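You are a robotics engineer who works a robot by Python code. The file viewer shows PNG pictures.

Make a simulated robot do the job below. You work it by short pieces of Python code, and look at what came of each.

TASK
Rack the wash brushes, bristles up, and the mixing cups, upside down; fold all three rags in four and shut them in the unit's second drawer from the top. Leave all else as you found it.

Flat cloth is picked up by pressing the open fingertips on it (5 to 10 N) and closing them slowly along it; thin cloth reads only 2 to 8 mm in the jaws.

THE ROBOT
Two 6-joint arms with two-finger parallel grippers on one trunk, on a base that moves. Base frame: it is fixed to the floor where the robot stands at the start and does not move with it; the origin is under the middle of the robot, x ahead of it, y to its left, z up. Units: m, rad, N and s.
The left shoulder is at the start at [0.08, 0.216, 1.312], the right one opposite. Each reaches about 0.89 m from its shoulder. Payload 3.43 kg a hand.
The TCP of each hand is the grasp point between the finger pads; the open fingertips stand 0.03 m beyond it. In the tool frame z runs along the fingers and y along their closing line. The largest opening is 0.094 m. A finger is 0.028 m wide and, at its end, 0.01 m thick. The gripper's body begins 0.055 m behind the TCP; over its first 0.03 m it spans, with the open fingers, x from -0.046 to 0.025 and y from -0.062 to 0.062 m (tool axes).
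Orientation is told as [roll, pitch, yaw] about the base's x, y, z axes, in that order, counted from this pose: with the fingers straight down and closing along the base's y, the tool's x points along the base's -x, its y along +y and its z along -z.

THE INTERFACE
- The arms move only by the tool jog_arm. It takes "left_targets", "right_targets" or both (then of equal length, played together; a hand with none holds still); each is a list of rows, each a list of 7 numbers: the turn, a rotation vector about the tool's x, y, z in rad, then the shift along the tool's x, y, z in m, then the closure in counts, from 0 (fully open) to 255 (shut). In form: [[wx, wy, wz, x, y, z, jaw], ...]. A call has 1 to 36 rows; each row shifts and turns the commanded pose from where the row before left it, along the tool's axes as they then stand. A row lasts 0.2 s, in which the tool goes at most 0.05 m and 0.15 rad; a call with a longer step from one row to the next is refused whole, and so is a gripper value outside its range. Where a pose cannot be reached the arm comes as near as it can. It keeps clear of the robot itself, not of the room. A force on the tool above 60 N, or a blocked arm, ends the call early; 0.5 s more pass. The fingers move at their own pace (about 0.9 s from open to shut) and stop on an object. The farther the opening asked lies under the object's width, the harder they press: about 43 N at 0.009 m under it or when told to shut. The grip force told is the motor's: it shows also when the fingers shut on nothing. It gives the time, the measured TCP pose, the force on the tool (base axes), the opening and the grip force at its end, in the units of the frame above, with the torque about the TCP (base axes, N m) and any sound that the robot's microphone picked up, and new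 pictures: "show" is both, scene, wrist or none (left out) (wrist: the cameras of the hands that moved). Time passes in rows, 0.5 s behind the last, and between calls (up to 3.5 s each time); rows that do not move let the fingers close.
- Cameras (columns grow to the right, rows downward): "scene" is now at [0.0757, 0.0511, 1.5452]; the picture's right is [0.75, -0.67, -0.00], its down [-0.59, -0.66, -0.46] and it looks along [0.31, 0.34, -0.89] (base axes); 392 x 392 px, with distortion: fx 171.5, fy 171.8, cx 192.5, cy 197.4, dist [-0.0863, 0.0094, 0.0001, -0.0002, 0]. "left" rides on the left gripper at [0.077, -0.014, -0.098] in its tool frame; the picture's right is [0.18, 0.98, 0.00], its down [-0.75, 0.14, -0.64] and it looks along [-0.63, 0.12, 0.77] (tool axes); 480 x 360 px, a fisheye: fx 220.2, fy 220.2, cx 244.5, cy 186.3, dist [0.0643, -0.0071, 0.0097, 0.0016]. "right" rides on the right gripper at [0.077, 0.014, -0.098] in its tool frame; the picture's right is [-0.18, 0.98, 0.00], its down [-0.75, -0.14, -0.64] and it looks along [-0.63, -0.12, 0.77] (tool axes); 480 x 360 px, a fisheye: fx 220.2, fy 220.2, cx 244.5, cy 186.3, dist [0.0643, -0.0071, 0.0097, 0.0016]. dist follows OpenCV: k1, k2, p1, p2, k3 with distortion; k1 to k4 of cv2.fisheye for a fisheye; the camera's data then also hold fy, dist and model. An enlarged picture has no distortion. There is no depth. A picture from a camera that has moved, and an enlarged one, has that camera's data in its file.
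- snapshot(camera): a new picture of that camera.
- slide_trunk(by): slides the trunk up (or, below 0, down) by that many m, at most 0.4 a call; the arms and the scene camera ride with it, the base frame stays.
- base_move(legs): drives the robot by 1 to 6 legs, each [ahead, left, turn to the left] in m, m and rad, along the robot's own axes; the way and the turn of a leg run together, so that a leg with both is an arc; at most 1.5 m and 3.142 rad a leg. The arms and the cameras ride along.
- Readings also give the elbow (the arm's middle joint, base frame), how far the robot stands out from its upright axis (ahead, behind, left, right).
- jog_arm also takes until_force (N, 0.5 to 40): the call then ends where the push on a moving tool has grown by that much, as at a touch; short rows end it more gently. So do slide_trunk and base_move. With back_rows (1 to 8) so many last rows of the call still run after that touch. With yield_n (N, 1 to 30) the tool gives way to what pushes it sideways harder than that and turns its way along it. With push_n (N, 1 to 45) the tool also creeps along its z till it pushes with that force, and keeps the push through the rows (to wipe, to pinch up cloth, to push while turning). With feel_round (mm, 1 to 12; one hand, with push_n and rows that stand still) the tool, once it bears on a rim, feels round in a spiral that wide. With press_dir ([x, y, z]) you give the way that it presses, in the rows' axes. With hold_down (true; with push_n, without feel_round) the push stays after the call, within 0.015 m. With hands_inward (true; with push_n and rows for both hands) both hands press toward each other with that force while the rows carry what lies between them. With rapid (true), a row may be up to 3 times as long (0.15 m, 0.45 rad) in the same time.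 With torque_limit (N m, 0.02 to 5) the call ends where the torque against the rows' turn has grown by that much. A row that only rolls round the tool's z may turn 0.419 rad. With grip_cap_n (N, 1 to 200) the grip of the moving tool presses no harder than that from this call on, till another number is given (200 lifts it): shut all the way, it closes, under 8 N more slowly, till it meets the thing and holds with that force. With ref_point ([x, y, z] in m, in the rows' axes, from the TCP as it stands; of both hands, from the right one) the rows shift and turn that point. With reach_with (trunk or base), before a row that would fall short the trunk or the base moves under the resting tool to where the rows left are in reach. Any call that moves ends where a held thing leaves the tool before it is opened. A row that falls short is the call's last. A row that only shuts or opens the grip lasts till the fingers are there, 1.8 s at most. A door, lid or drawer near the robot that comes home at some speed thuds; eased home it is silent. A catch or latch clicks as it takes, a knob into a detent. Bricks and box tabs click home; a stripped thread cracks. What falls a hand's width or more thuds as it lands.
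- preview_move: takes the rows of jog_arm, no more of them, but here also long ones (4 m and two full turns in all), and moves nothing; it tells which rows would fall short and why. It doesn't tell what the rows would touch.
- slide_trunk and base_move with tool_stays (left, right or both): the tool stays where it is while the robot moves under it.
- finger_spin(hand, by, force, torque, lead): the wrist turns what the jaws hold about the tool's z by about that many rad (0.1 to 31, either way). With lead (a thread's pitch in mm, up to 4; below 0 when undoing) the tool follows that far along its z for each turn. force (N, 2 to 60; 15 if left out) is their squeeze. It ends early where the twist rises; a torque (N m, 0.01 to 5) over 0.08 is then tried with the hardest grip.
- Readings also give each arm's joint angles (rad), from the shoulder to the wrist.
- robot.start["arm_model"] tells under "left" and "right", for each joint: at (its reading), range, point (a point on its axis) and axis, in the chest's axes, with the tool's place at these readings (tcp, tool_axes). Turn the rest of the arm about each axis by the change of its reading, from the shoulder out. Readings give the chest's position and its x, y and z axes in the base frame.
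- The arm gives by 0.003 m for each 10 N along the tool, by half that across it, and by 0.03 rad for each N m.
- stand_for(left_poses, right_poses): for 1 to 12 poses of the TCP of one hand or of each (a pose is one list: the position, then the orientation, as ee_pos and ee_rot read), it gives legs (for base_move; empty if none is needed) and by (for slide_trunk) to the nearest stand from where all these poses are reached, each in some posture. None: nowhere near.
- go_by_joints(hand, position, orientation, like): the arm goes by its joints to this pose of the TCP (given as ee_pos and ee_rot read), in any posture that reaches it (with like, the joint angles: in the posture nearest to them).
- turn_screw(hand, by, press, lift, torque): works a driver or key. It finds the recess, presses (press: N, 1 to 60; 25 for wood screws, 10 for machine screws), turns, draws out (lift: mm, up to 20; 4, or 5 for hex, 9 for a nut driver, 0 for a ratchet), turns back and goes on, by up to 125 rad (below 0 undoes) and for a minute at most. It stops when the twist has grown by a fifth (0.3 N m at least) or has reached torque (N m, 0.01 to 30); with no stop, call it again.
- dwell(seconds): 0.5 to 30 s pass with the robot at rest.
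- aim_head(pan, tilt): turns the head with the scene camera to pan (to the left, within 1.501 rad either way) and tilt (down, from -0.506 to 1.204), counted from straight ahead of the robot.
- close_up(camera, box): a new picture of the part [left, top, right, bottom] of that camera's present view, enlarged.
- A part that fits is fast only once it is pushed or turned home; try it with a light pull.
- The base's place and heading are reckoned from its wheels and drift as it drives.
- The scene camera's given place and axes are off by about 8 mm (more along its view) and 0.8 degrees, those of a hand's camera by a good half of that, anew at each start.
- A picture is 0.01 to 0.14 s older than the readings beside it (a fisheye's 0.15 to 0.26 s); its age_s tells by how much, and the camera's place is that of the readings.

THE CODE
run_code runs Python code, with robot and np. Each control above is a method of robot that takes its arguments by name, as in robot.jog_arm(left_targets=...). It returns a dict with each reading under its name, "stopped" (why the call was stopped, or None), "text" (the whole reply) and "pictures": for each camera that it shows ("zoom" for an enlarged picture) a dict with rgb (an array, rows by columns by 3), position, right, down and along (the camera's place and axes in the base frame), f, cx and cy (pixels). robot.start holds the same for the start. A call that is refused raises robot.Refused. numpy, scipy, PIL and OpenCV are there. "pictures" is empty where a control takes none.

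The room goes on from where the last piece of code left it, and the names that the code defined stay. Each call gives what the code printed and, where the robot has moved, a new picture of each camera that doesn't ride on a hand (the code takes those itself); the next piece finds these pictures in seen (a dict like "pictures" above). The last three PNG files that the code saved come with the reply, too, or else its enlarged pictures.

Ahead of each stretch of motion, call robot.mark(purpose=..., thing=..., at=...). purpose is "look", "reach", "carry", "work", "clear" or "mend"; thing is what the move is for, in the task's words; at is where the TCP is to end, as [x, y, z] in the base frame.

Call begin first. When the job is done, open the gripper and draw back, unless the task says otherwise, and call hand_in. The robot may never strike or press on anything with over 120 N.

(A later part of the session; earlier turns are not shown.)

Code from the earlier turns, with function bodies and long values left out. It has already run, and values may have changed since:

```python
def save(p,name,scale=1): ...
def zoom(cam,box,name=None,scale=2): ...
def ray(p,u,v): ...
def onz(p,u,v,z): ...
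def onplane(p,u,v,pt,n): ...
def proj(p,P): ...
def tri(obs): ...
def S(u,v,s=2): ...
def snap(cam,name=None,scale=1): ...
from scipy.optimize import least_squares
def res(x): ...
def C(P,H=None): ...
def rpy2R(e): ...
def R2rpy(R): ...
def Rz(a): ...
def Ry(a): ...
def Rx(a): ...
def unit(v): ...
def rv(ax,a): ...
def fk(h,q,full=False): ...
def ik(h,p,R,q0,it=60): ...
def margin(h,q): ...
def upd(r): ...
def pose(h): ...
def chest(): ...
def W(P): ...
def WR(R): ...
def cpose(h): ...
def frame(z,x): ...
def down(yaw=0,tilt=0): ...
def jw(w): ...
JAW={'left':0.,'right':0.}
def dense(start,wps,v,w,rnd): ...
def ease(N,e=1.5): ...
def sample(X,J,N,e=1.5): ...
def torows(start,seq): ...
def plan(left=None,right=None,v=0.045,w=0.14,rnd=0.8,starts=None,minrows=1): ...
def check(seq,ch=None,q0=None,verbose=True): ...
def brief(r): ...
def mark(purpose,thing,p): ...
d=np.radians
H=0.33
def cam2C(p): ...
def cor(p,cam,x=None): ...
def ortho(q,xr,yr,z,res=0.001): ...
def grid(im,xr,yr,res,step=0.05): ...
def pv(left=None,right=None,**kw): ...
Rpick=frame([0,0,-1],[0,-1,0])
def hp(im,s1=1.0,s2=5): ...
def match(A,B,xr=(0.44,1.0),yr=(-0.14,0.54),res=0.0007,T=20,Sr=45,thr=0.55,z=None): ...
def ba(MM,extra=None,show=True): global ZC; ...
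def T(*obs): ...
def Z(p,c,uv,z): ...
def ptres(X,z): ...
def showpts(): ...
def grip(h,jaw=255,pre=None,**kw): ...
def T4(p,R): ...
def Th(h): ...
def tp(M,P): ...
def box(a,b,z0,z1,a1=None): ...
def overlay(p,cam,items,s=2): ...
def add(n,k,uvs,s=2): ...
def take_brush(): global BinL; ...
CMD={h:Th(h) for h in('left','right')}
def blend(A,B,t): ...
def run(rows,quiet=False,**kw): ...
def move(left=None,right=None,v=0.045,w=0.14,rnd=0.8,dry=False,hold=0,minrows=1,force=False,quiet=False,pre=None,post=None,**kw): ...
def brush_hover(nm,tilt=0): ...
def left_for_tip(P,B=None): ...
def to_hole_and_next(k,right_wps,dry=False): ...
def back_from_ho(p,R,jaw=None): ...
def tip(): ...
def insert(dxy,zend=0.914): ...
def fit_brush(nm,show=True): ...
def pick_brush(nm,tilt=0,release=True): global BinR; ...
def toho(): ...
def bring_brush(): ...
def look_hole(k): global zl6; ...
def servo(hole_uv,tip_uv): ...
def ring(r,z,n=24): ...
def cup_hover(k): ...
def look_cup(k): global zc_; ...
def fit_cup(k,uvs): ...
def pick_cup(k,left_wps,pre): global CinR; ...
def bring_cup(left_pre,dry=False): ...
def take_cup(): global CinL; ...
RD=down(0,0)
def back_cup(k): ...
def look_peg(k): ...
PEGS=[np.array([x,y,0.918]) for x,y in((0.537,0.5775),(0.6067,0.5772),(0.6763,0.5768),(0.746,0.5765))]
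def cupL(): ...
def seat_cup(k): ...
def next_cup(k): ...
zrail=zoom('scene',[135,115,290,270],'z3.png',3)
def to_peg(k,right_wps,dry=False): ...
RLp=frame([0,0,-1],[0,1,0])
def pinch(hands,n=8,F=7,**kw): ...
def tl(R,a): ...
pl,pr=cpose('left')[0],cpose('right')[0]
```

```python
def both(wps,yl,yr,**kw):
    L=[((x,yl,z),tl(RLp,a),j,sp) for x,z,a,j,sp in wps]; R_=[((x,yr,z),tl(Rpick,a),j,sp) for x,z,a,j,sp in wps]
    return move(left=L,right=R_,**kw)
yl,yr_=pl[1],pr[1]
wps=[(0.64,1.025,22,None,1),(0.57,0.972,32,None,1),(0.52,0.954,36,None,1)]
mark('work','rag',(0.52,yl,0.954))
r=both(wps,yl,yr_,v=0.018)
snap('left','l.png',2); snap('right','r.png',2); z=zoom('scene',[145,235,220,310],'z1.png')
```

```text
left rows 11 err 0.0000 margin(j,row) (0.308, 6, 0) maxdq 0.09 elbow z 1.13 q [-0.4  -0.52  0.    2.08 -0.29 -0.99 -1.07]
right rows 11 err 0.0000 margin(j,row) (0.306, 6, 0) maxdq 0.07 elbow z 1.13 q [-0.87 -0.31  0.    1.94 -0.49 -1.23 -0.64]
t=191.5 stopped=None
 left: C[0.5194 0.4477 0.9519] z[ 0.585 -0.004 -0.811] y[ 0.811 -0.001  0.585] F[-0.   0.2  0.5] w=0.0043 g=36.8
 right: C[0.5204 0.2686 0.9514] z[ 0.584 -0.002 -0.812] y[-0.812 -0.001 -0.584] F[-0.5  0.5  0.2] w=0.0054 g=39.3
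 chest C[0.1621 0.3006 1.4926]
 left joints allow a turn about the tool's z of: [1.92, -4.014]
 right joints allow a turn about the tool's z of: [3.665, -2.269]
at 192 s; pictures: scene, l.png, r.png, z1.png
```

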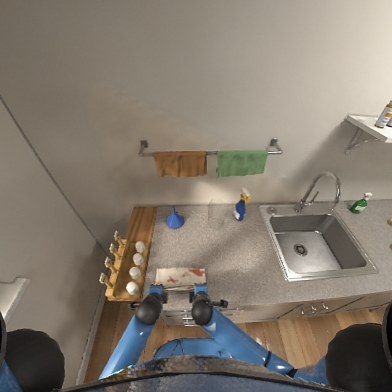

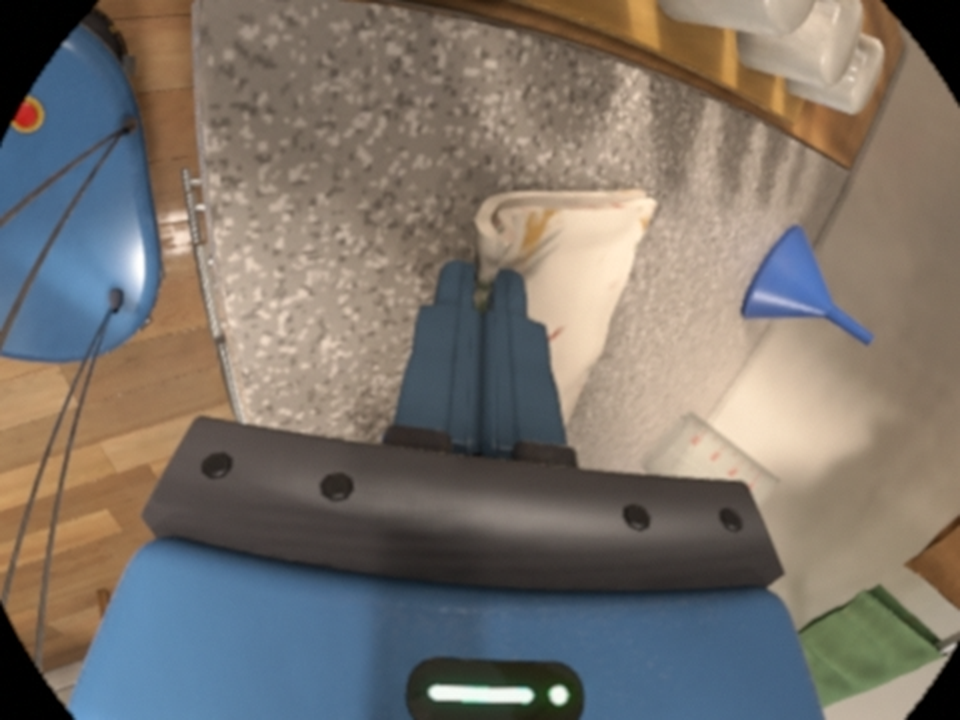

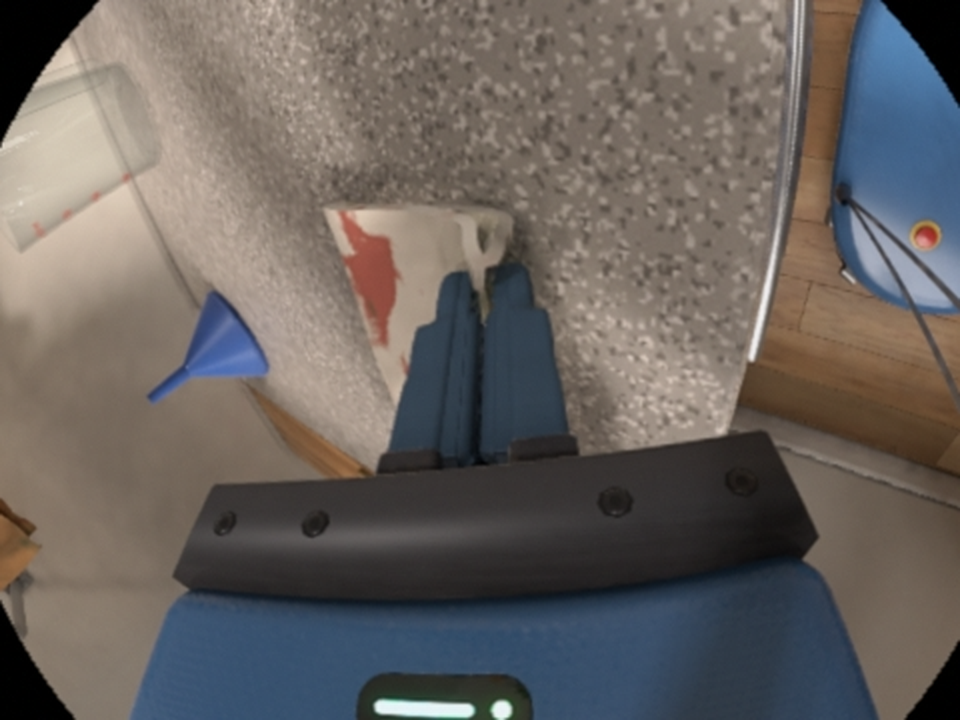

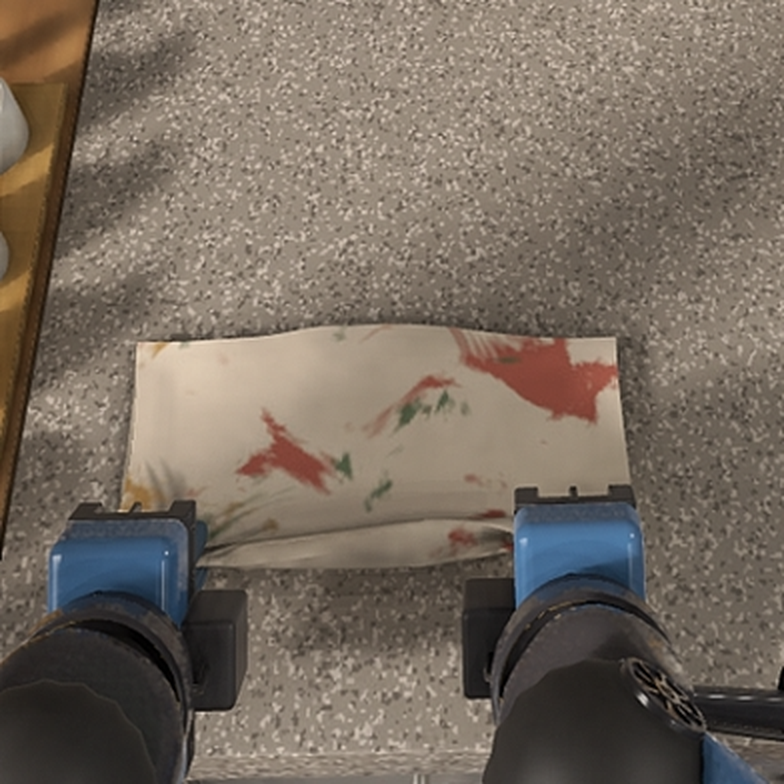

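```python
RAIL=np.array([0.975,1.355]); A=28
zt=np.array([np.sin(d(A)),-np.cos(d(A))]); pre_=RAIL-zt*0.075
mark('clear','rag',(0.495,yl,0.99))
L=[((0.497,yl,0.985),tl(RLp,36),None,0.5),((0.53,yl,1.05),tl(RLp,36)),((0.80,0.436,1.34),tl(RLp,36),jw(0.05)),((pre_[0],0.436,pre_[1]),tl(RLp,A))]
R_=[((0.497,yr_,0.985),tl(Rpick,36),None,0.5),((0.53,yr_,1.05),tl(Rpick,36)),((0.80,0.262,1.34),tl(Rpick,36),jw(0.05)),((pre_[0],0.262,pre_[1]),tl(Rpick,A))]
mark('reach','rag',(pre_[0],0.436,pre_[1]))
r=move(left=L,right=R_,pre={'left':jw(0.024),'right':jw(0.024)},v=0.04)
l8=snap('left','l.png',2); r8=snap('right','r.png',2); z8=zoom('scene',[145,235,220,310],'z1.png')
```

```text
left rows 20 err 0.0117 margin(j,row) (0.0, 6, 12) maxdq 0.22 elbow z 1.13 q [-0.12  1.22  0.    1.13 -0.06 -1.87 -1.47]
right rows 20 err 0.0001 margin(j,row) (0.025, 6, 14) maxdq 0.25 elbow z 1.13 q [-0.3   1.3   0.    0.94 -0.14 -1.77 -1.34]
left hand would fall short: row 15 (row 15: joint 5 at its end (1 is at the shoulder); short by 0.01 m and 0.0 rad; another posture of the arm reaches the last pose; with reach_with the robot looks for a place from which the rows are in reach)
Traceback (most recent call last):
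  File "code57", line 8, in <module>
    r=move(left=L,right=R_,pre={'left':jw(0.024),'right':jw(0.024)},v=0.04)
  File "code29", line 30, in move
    if not force and ('short' in t or any(ck[h][1]>0.008 for h in ck)): raise RuntimeError('out of reach')
                                                                        ^^^^^^^^^^^^^^^^^^^^^^^^^^^^^^^^^^
RuntimeError: out of reach
at 192 s; pictures: scene
```

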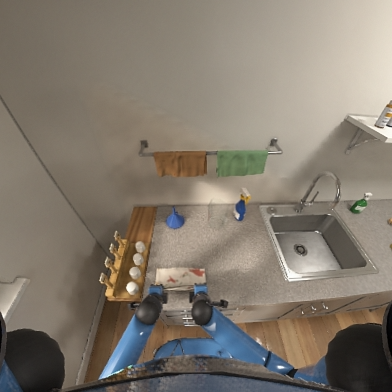

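```python
def up_path(y0,y1,Rb): return [((0.497,y0,0.985),tl(Rb,36),None,0.5),((0.54,y0,1.05),tl(Rb,36)),((0.84,y1,1.30),tl(Rb,38),jw(0.05)),((pre_[0],y1,pre_[1]),tl(Rb,A))]
r=move(left=up_path(yl,0.436,RLp),right=up_path(yr_,0.262,Rpick),pre={'left':jw(0.024),'right':jw(0.024)},v=0.04)
l8=snap('left','l.png',2); r8=snap('right','r.png',2); z8=zoom('scene',[145,235,220,310],'z1.png')
```

```text
left rows 19 err 0.0001 margin(j,row) (0.104, 6, 16) maxdq 0.20 elbow z 1.13 q [-0.12  1.22  0.    1.13 -0.06 -1.87 -1.47]
right rows 19 err 0.0001 margin(j,row) (0.177, 6, 16) maxdq 0.23 elbow z 1.13 q [-0.3   1.3   0.    0.94 -0.14 -1.77 -1.34]
t=197.0 stopped=None
 left: C[0.9406 0.4377 1.4209] z[ 0.468  0.005 -0.884] y[ 0.884 -0.002  0.468] F[-0.7  0.8  0. ] w=0.049 g=0.0
 right: C[0.9417 0.2625 1.4207] z[ 0.47  -0.003 -0.883] y[-0.883  0.    -0.47 ] F[-0.2  0.4 -0.1] w=0.0506 g=0.1
 chest C[0.1621 0.3006 1.4925]
 left joints allow a turn about the tool's z of: [1.396, -4.363]
 right joints allow a turn about the tool's z of: [4.363, -1.571]
at 197 s; pictures: scene, l.png, r.png, z1.png
```

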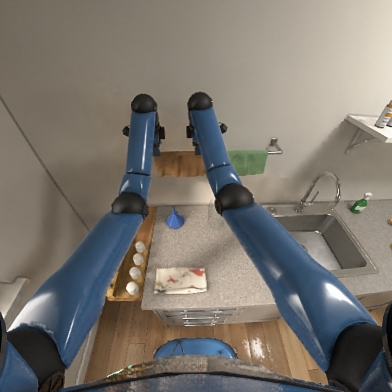

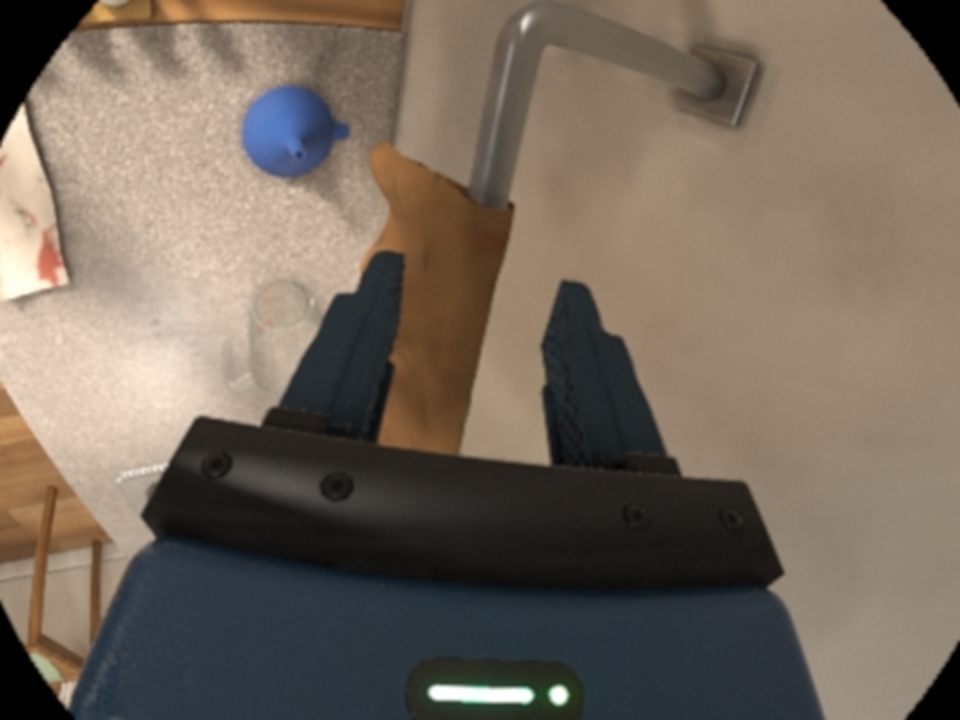

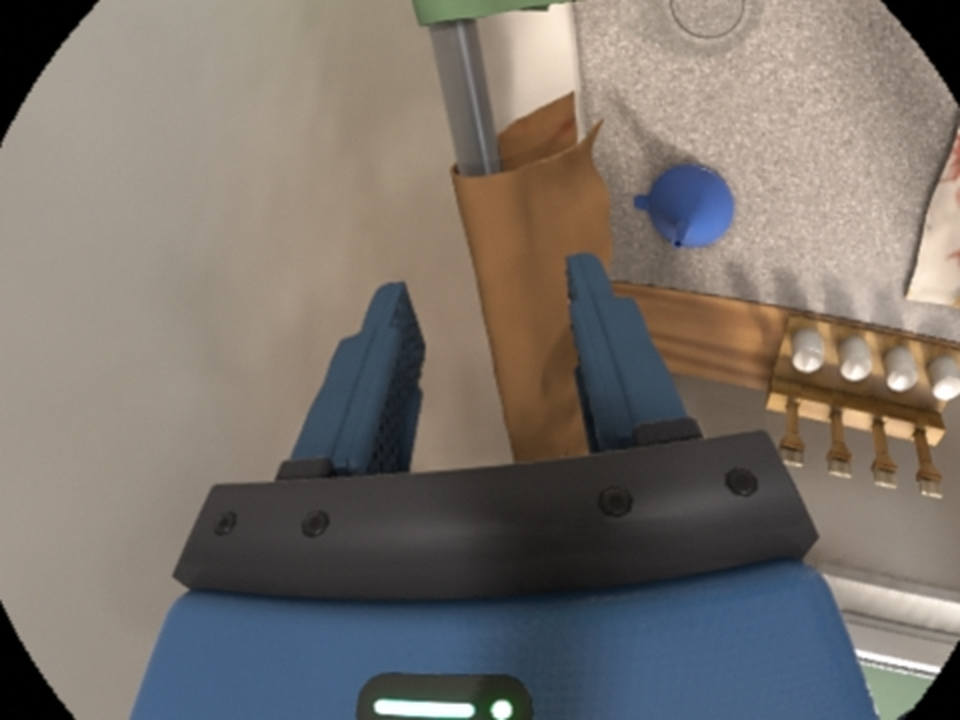

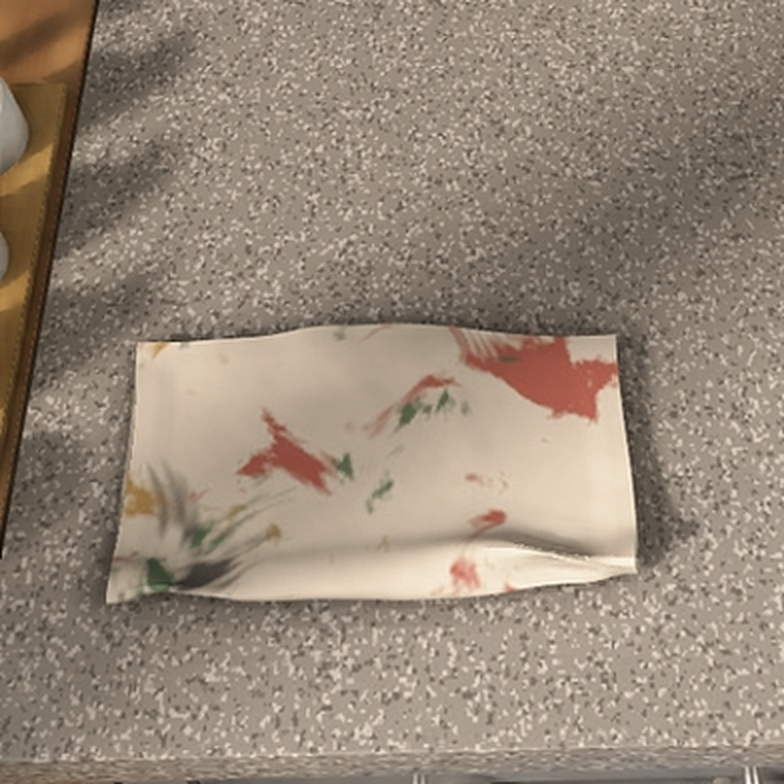

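```python
zl8=zoom('left',[170,0,330,160],'z1.png'); zr8=zoom('right',[180,0,340,160],'z2.png'); zs8=zoom('scene',[135,120,290,200],'z3.png',3)
```

```text
at 197 s; pictures: z1.png, z2.png, z3.png
```

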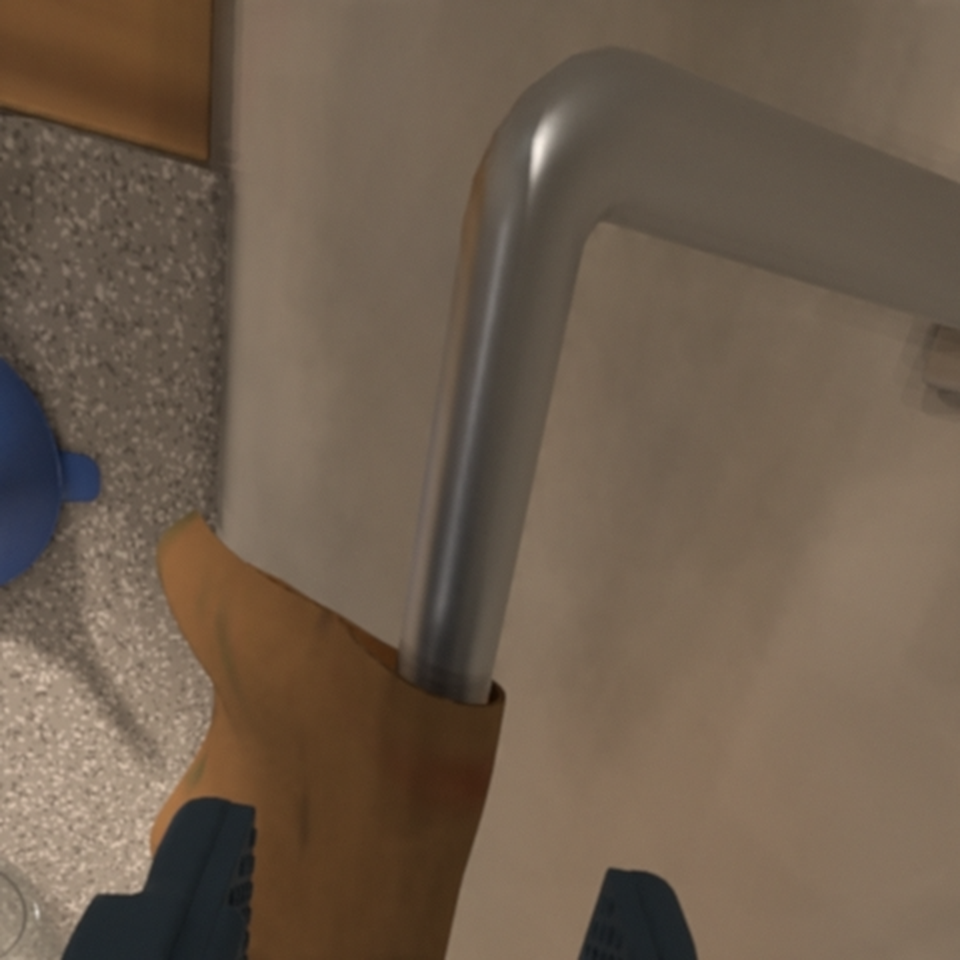

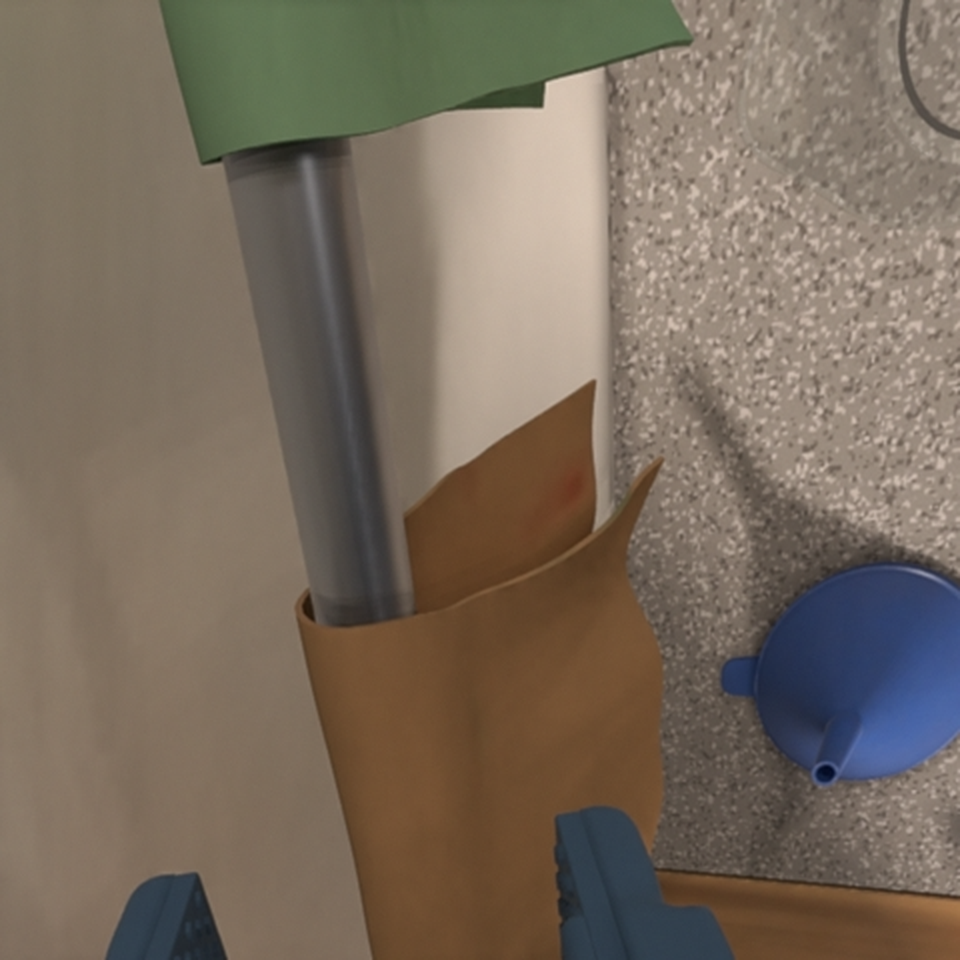

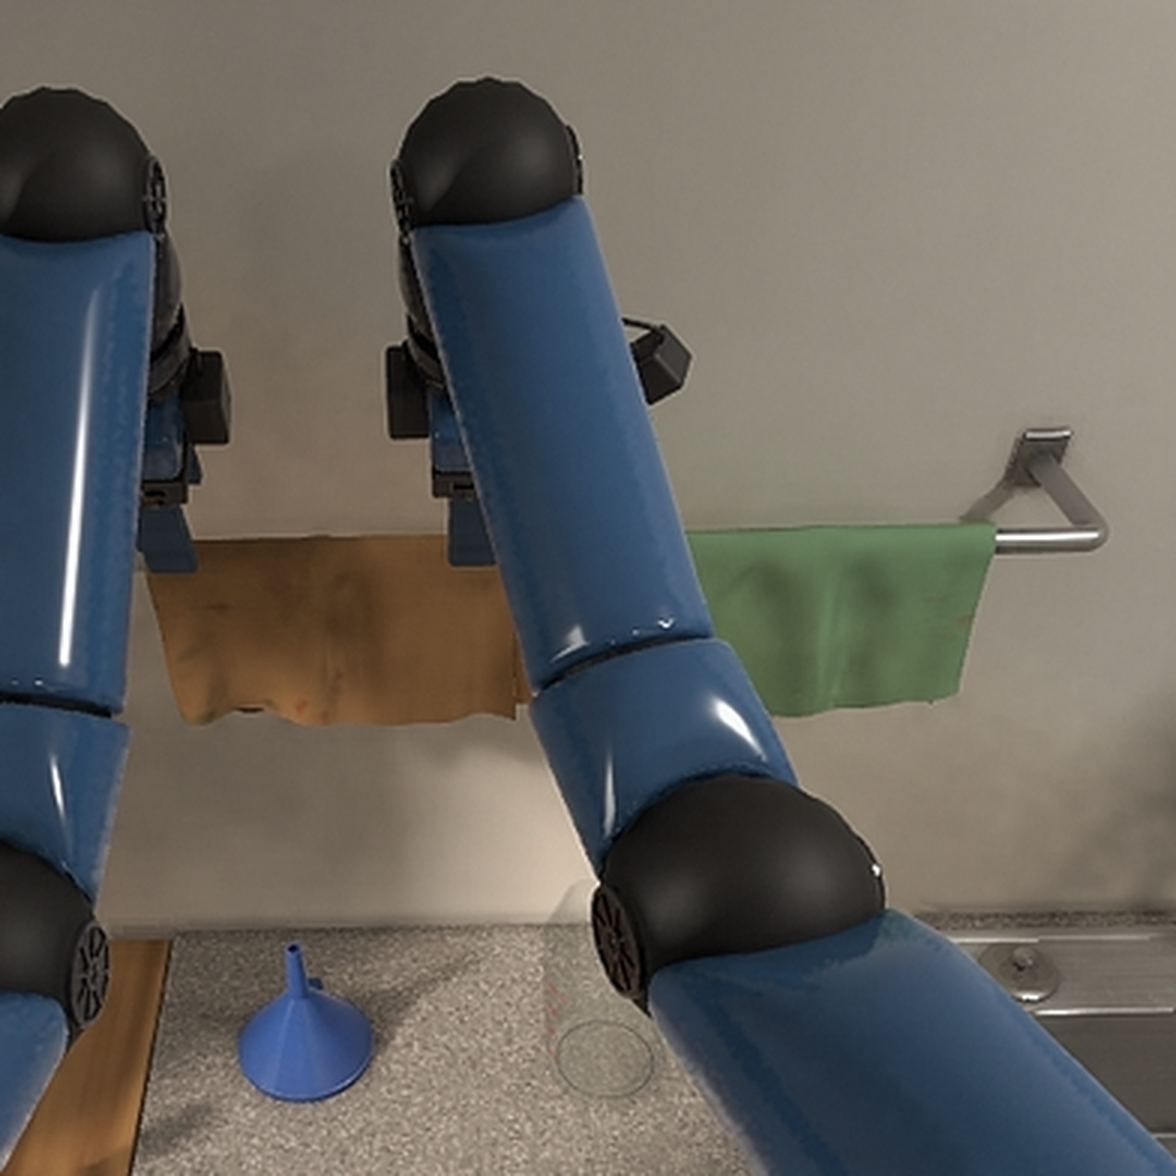

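```python
def fit_rail(obs):
    def res(x):
        P=np.array([x[0],0.3,x[1]]); t=unit([x[3],1,0]); out=[]
        for (p,c,uv,s),w_ in obs:
            o,dd=ray(cor(p,c),*S(*uv,s)); m=unit(np.cross(dd,t)); out.append((abs(np.dot(P-o,m))-x[2])*w_)
        out.append(x[3]*0.02)
        return out
    s=least_squares(res,[0.975,1.355,0.009,0],x_scale=0.01); print(s.x,np.round(s.fun*1000,1)); return s.x
ob=[((zl8,'left',uv,2),1) for uv in [(461,250),(400,640),(584,250),(495,660)]]+[((zr8,'right',uv,2),1) for uv in [(226,170),(311,590),(354,160),(413,590)]]
ob+=[((zrail,'scene',uv,3),0.3) for uv in [(110,301),(110,326),(570,293),(570,317),(1040,285),(1040,307)]]
xr_=fit_rail(ob)
def tt(a,b): X,e=tri([(cor(zr8,'right'),*S(*a)),(cor(zrail,'scene'),*S(*b,3))]); return X,np.round(np.array(e)*1000,1)
print('front corner',tt((663,458),(515,473)),'back corner',tt((596,380),(537,458)))
print('green front',tt((693,41),(612,481)),'green back',tt((543,107),(605,445)))
print('left front',tri([(cor(zl8,'left'),*S(200,514)),(cor(zrail,'scene'),*S(184,472,3))]))
for p,c,uv in((zl8,'left',(450,700)),(zr8,'right',(360,627)),(zr8,'right',(290,141))): print(onz(cor(p,c),*S(*uv),xr_[1]+0.009))
```

```text
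[0.9715 1.3577 0.0079 0.0015] [-0.2  0.1  0.2 -0.1  0.   0.1  0.3  0.  -0.4  0.2 -0.3 -0.2 -0.1 -0.7  0. ]
front corner (array([0.9594, 0.2335, 1.2364]), array([0.9, 0.9])) back corner (array([0.9752, 0.2167, 1.2368]), array([1.3, 1.3]))
green front (array([0.956 , 0.1662, 1.2309]), array([1.6, 1.6])) green back (array([0.9828, 0.1693, 1.2416]), array([0.9, 0.9]))
left front (array([0.9678, 0.4598, 1.237 ]), [0.0010138391555714432, 0.0010138391555713296])
[0.9682 0.4632 1.3667]
[0.9673 0.2288 1.3667]
[0.9649 0.1748 1.3667]
at 197 s; pictures: none, as the robot has not moved
```

```python
RAIL=np.array([0.9715,1.3577]); A=26; zt=np.array([np.sin(d(A)),-np.cos(d(A))])
def straddle(yl,yr):
    g=RAIL-zt*0.017; a=RAIL-zt*0.045
    mark('reach','rag',(g[0],yl,g[1]))
    r=move(left=[((a[0],yl,a[1]),tl(RLp,A)),((g[0],yl,g[1]),tl(RLp,A),jw(0.04))],right=[((a[0],yr,a[1]),tl(Rpick,A)),((g[0],yr,g[1]),tl(Rpick,A),jw(0.04))],v=0.015,post={'left':255,'right':255},hold=2,grip_cap_n=10)
    for h in('left','right'):
        p,R=cpose(h); print(h,'rail in tool',R.T@(np.array([RAIL[0],p[1],RAIL[1]])-p))
    return r
r=straddle(0.434,0.258)
zoom('left',[170,50,320,200],'z1.png'); zoom('right',[170,50,320,200],'z2.png')
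```

```text
left rows 5 err 0.0001 margin(j,row) (0.15, 6, 0) maxdq 0.05 elbow z 1.40 q [-0.11  1.23  0.    0.96 -0.06 -1.73 -1.46]
right rows 5 err 0.0000 margin(j,row) (0.25, 6, 0) maxdq 0.06 elbow z 1.43 q [-0.28  1.33  0.    0.73 -0.12 -1.62 -1.33]
t=201.2 stopped=None
 left: C[0.9672 0.4344 1.3706] z[ 0.442 -0.001 -0.897] y[ 0.897 -0.002  0.442] F[5.  0.3 2.3] w=0.0189 g=6.6
 right: C[0.9654 0.257  1.3715] z[ 0.438 -0.005 -0.899] y[-0.899  0.002 -0.438] F[ 0.7 -0.2  2.9] w=0.019 g=6.9
 chest C[0.1618 0.3002 1.4924]
 left_mean force: [5.4, 1.53, 2.16]
 right_mean force: [0.68, 0.25, 3.3]
 left joints allow a turn about the tool's z of: [1.396, -4.363]
 right joints allow a turn about the tool's z of: [4.189, -1.571]
left rail in tool [ 0.     -0.0018  0.0135]
right rail in tool [-0.0001  0.0005  0.0151]
at 201 s; pictures: scene, z1.png, z2.png
```

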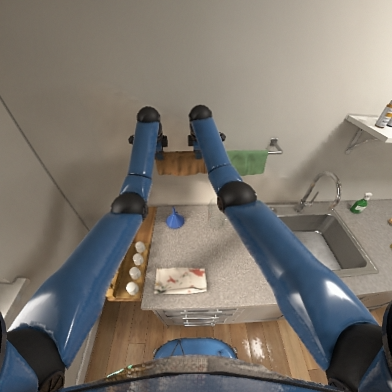

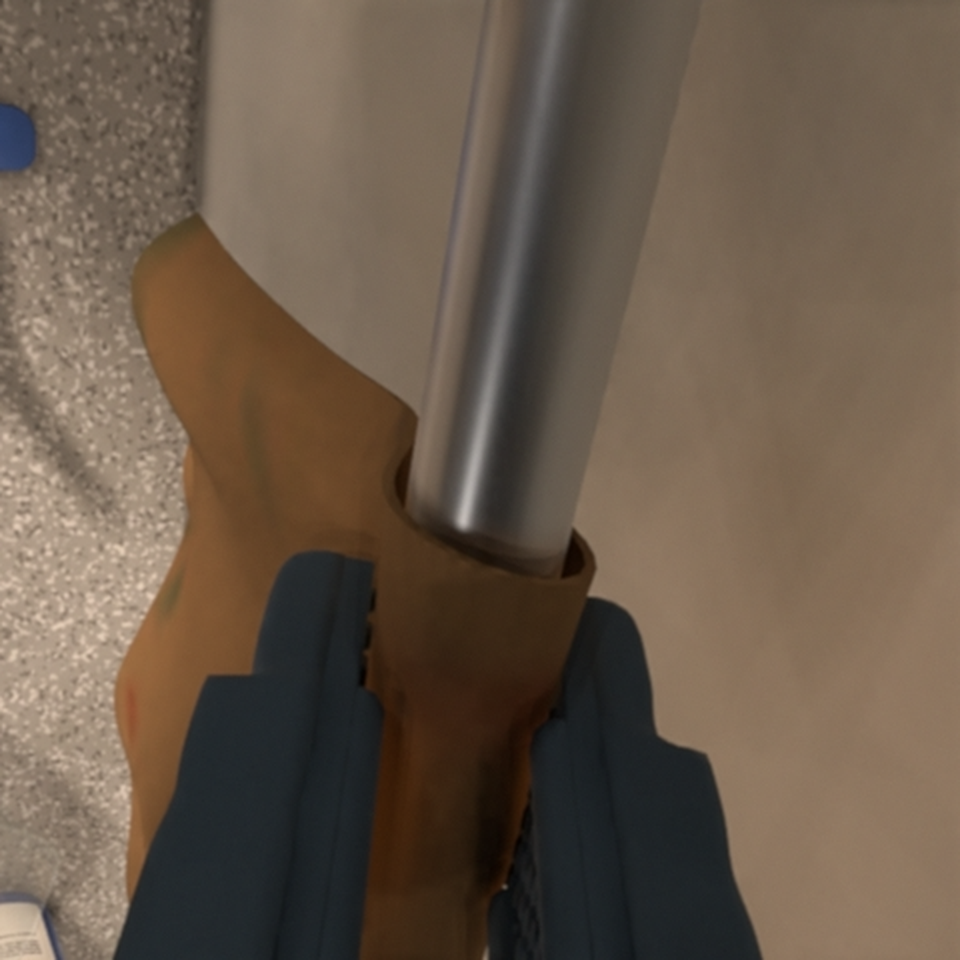

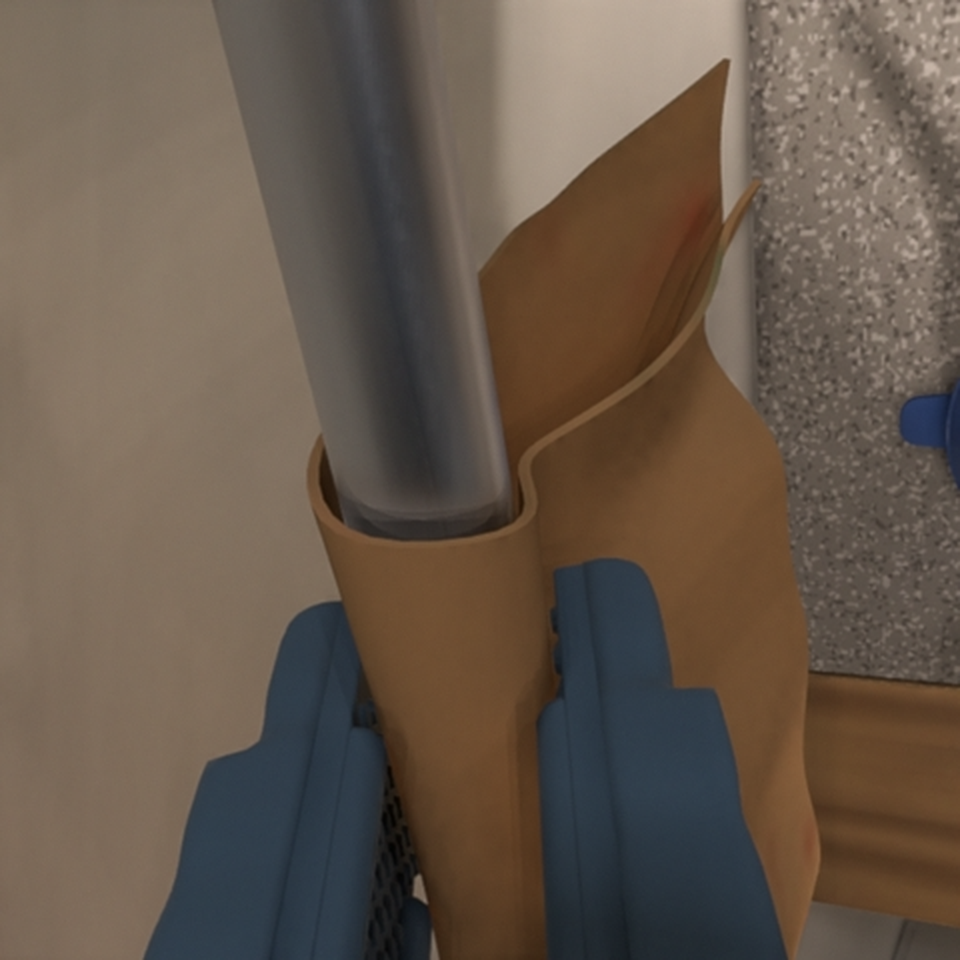

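```python
def slide_off(dl=0.0,dr=0.0,n=12,dist=0.036):
    rows={'left':[[0,0,0,0,dl if i==0 else 0,-dist/n,255] for i in range(n)],'right':[[0,0,0,0,dr if i==0 else 0,-dist/n,255] for i in range(n)]}
    p,R=cpose('left'); mark('work','rag',p-R[:,2]*dist)
    return run(rows,grip_cap_n=10)
r=slide_off(0.0008,-0.0002)
zoom('left',[170,50,320,200],'z1.png'); zoom('right',[170,50,320,200],'z2.png')
```

```text
t=203.7 stopped=stopped in row 11 (right hand): the held thing left the tool; the commanded pose is now the measured one
 left: C[0.954  0.4344 1.3981] z[ 0.432 -0.001 -0.902] y[ 0.902 -0.001  0.432] F[-0.1  0.6 -0.1] w=0.0031 g=0.0
 right: C[0.9508 0.2567 1.3958] z[ 0.435  0.001 -0.9  ] y[-0.9    0.    -0.435] F[ 0.1 -0.4  0.8] w=0.0035 g=0.1
 chest C[0.1609 0.2996 1.4925]
 left joints allow a turn about the tool's z of: [1.396, -4.363]
 right joints allow a turn about the tool's z of: [4.363, -1.571]
 stopped in row 11 (right hand): the held thing left the tool; the commanded pose is now the measured one
at 204 s; pictures: scene, z1.png, z2.png
```

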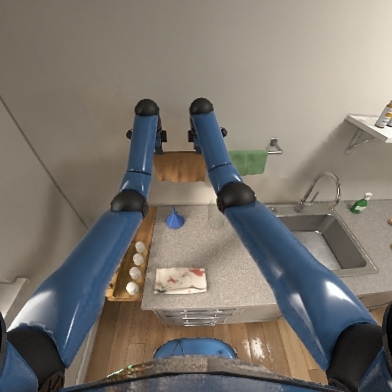

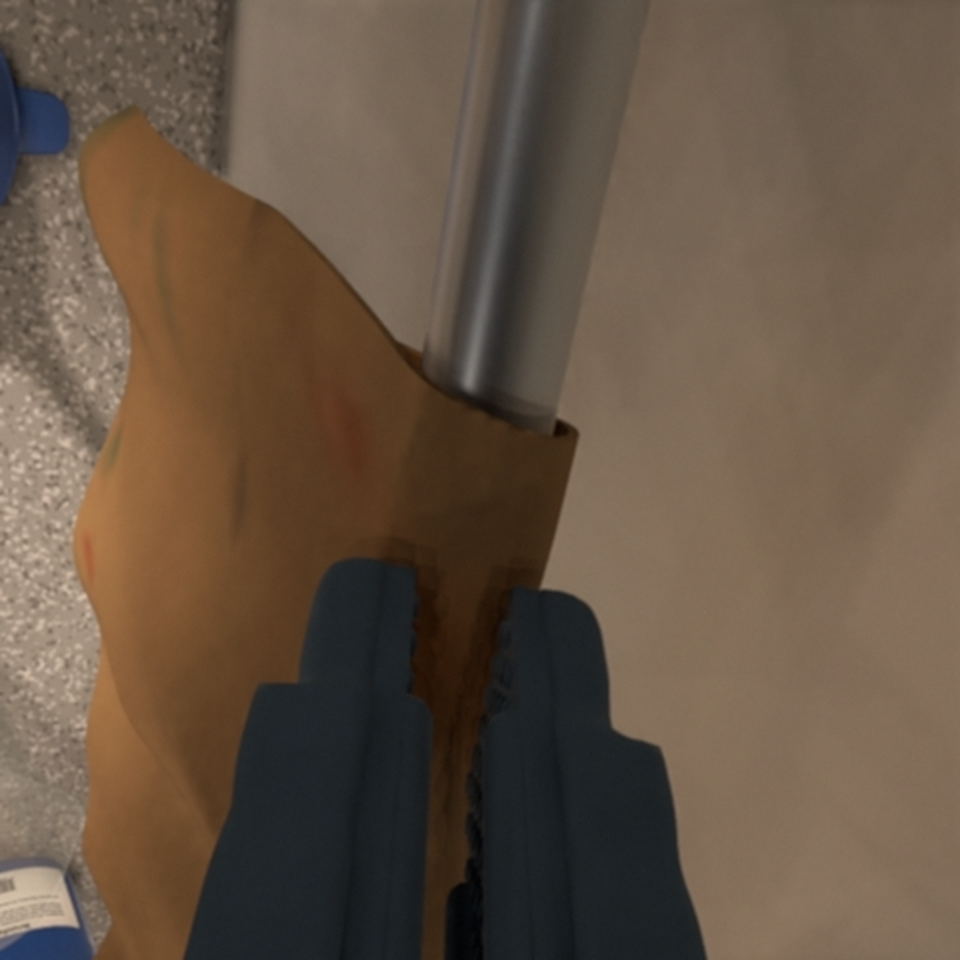

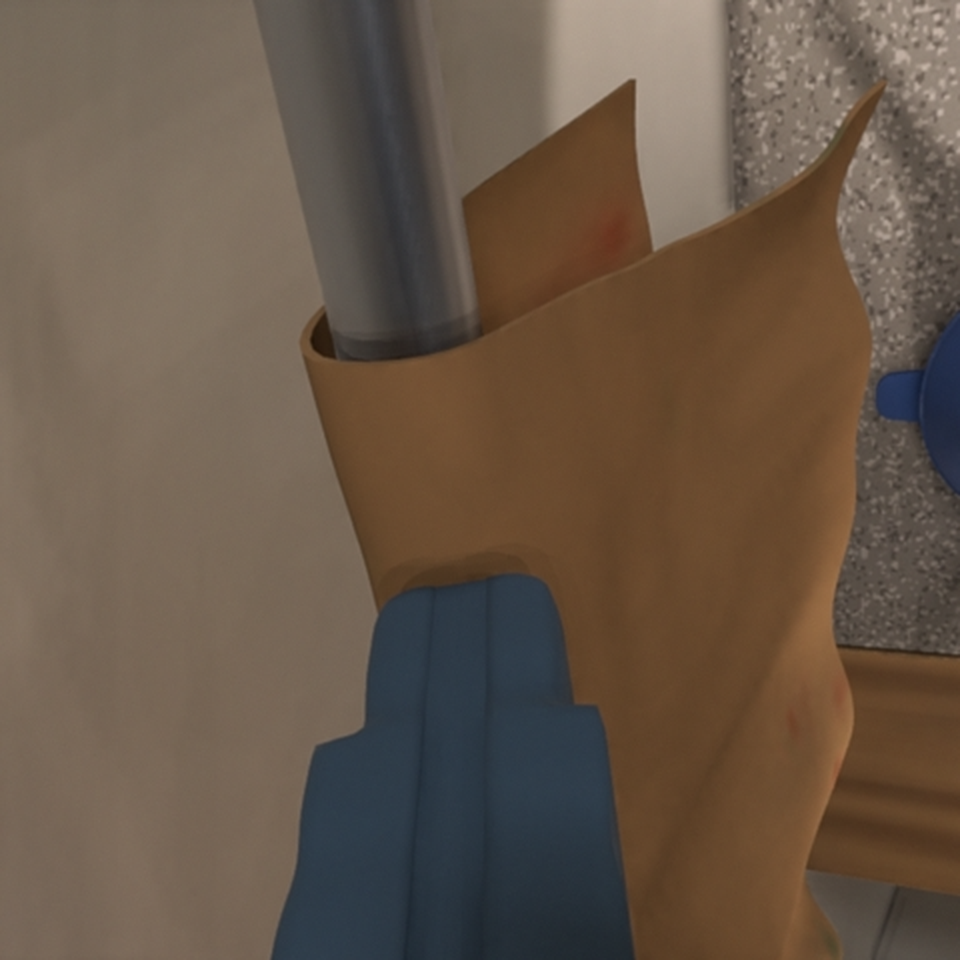

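```python
zl9=zoom('left',[150,40,330,220],'z1.png'); zr9=zoom('right',[170,40,350,220],'z2.png'); zs9=zoom('scene',[140,135,220,195],'z3.png',3)
print(zl9['age_s'],zr9['age_s'])
```

```text
0.201 0.165
at 205 s; pictures: z1.png, z2.png, z3.png
```

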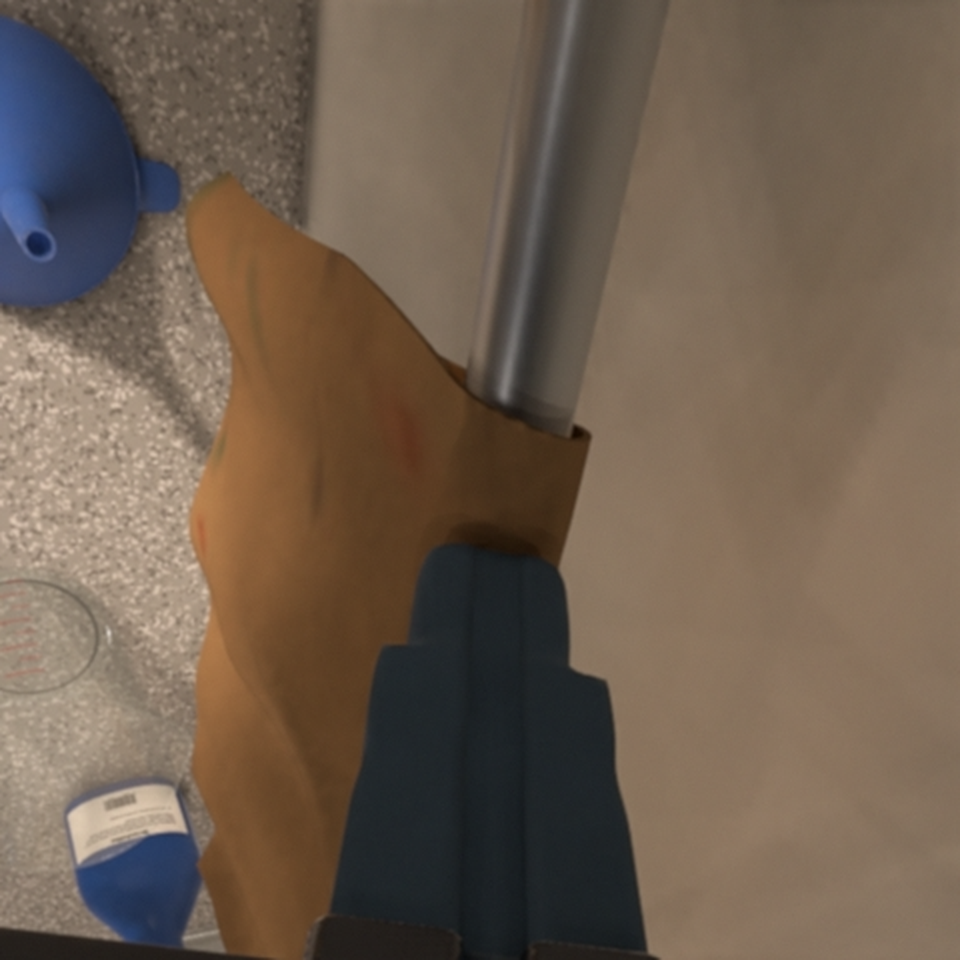

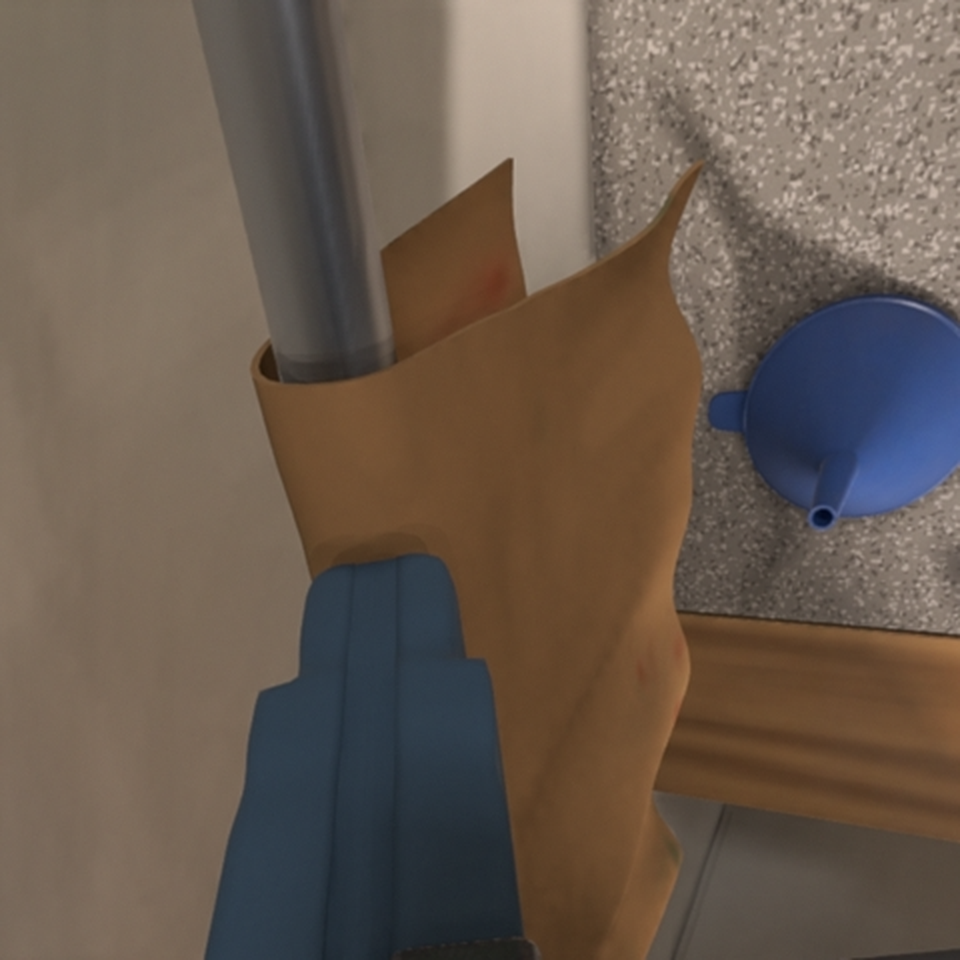

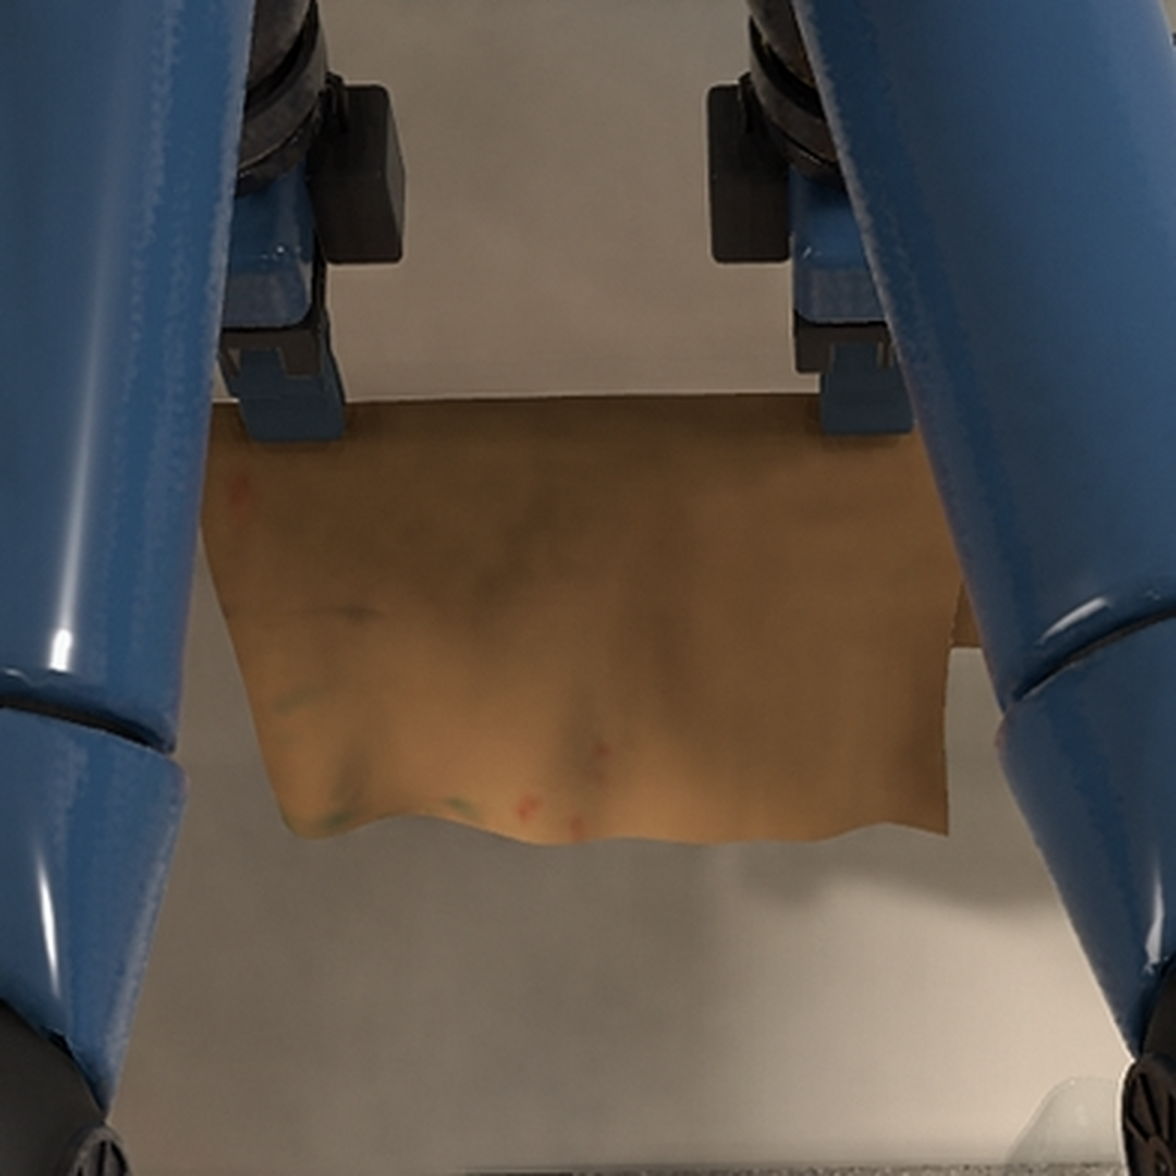

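```python
X,e=tri([(cor(zr9,'right'),*S(702,161)),(cor(zs9,'scene'),*S(948,834,3))]); print('front R',X,e)
X,e=tri([(cor(zl9,'left'),*S(232,172)),(cor(zs9,'scene'),*S(283,820,3))]); print('front L',X,e)
print('back R',onplane(cor(zs9,'scene'),*S(965,647,3),[0.98,0,0],[1,0,0]), onplane(cor(zr9,'right'),*S(512,158),[0.98,0,0],[1,0,0]))
X,e=tri([(cor(zl9,'left'),*S(405,435)),(cor(zs9,'scene'),*S(241,495,3))]); print('stain now',X,e)
X,e=tri([(cor(zl8,'left'),*S(455,790)),(cor(zrail,'scene'),*S(168,300,3))]); print('stain before',X,e)
```

```text
front R [0.9581 0.2303 1.2037] [8.029533211195929e-06, 8.029533211098583e-06]
front L [0.9692 0.4637 1.2069] [0.0004971290621329208, 0.0004971290621329494]
back R [0.98   0.2258 1.2674] [0.98   0.2157 1.2663]
stain now [0.9609 0.4561 1.3432] [0.0008204668620858154, 0.0008204668620859825]
stain before [0.9695 0.4506 1.3684] [0.0020987904334605345, 0.0020987904334604387]
at 205 s; pictures: none, as the robot has not moved
```

```python
ft=np.array([np.cos(d(A)),np.sin(d(A))]); OFF={'left':0.0018,'right':0.0005}; RB={'left':RLp,'right':Rpick}; YY={'left':0.434,'right':0.257}
def railwp(h,zc,yc,j=None,sp=1):
    g=RAIL+ft*(OFF[h]-yc)-zt*zc; return ((g[0],YY[h],g[1]),tl(RB[h],A),j,sp)
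def railrep(r):
    for h in('left','right'):
        p,R=cpose(h); v=RAIL+ft*OFF[h]-p[[0,2]]; F=(Rz(-H)@np.array(r.get(h+'_mean force',r[h+'_contact_force'])))[[0,2]]
        print(h,'zc %.4f yc %.4f'%(v@zt,v@ft),'F along %.1f far %.1f'%(F@zt,F@ft),'w',r[h+'_width'],'g',r[h+'_gripper_force'])
mark('mend','rag',railwp('left',0.0275,0.0085)[0])
r=move(**{h:[railwp(h,0.036,0.005),railwp(h,0.0275,0.006),railwp(h,0.027,0.0088,None,0.3)] for h in('left','right')},pre={'left':jw(0.036),'right':jw(0.036)},v=0.008,rnd=0.3,hold=3,grip_cap_n=200,quiet=True)
railrep(r)
zoom('left',[170,50,320,200],'z1.png'); zoom('right',[170,50,320,200],'z2.png')
```

```text
left zc 0.0260 yc 0.0086 F along 0.1 far 1.1 w 0.0361 g 1.0
right zc 0.0262 yc 0.0087 F along 0.3 far -0.0 w 0.0361 g 0.2
at 208 s; pictures: scene, z1.png, z2.png
```

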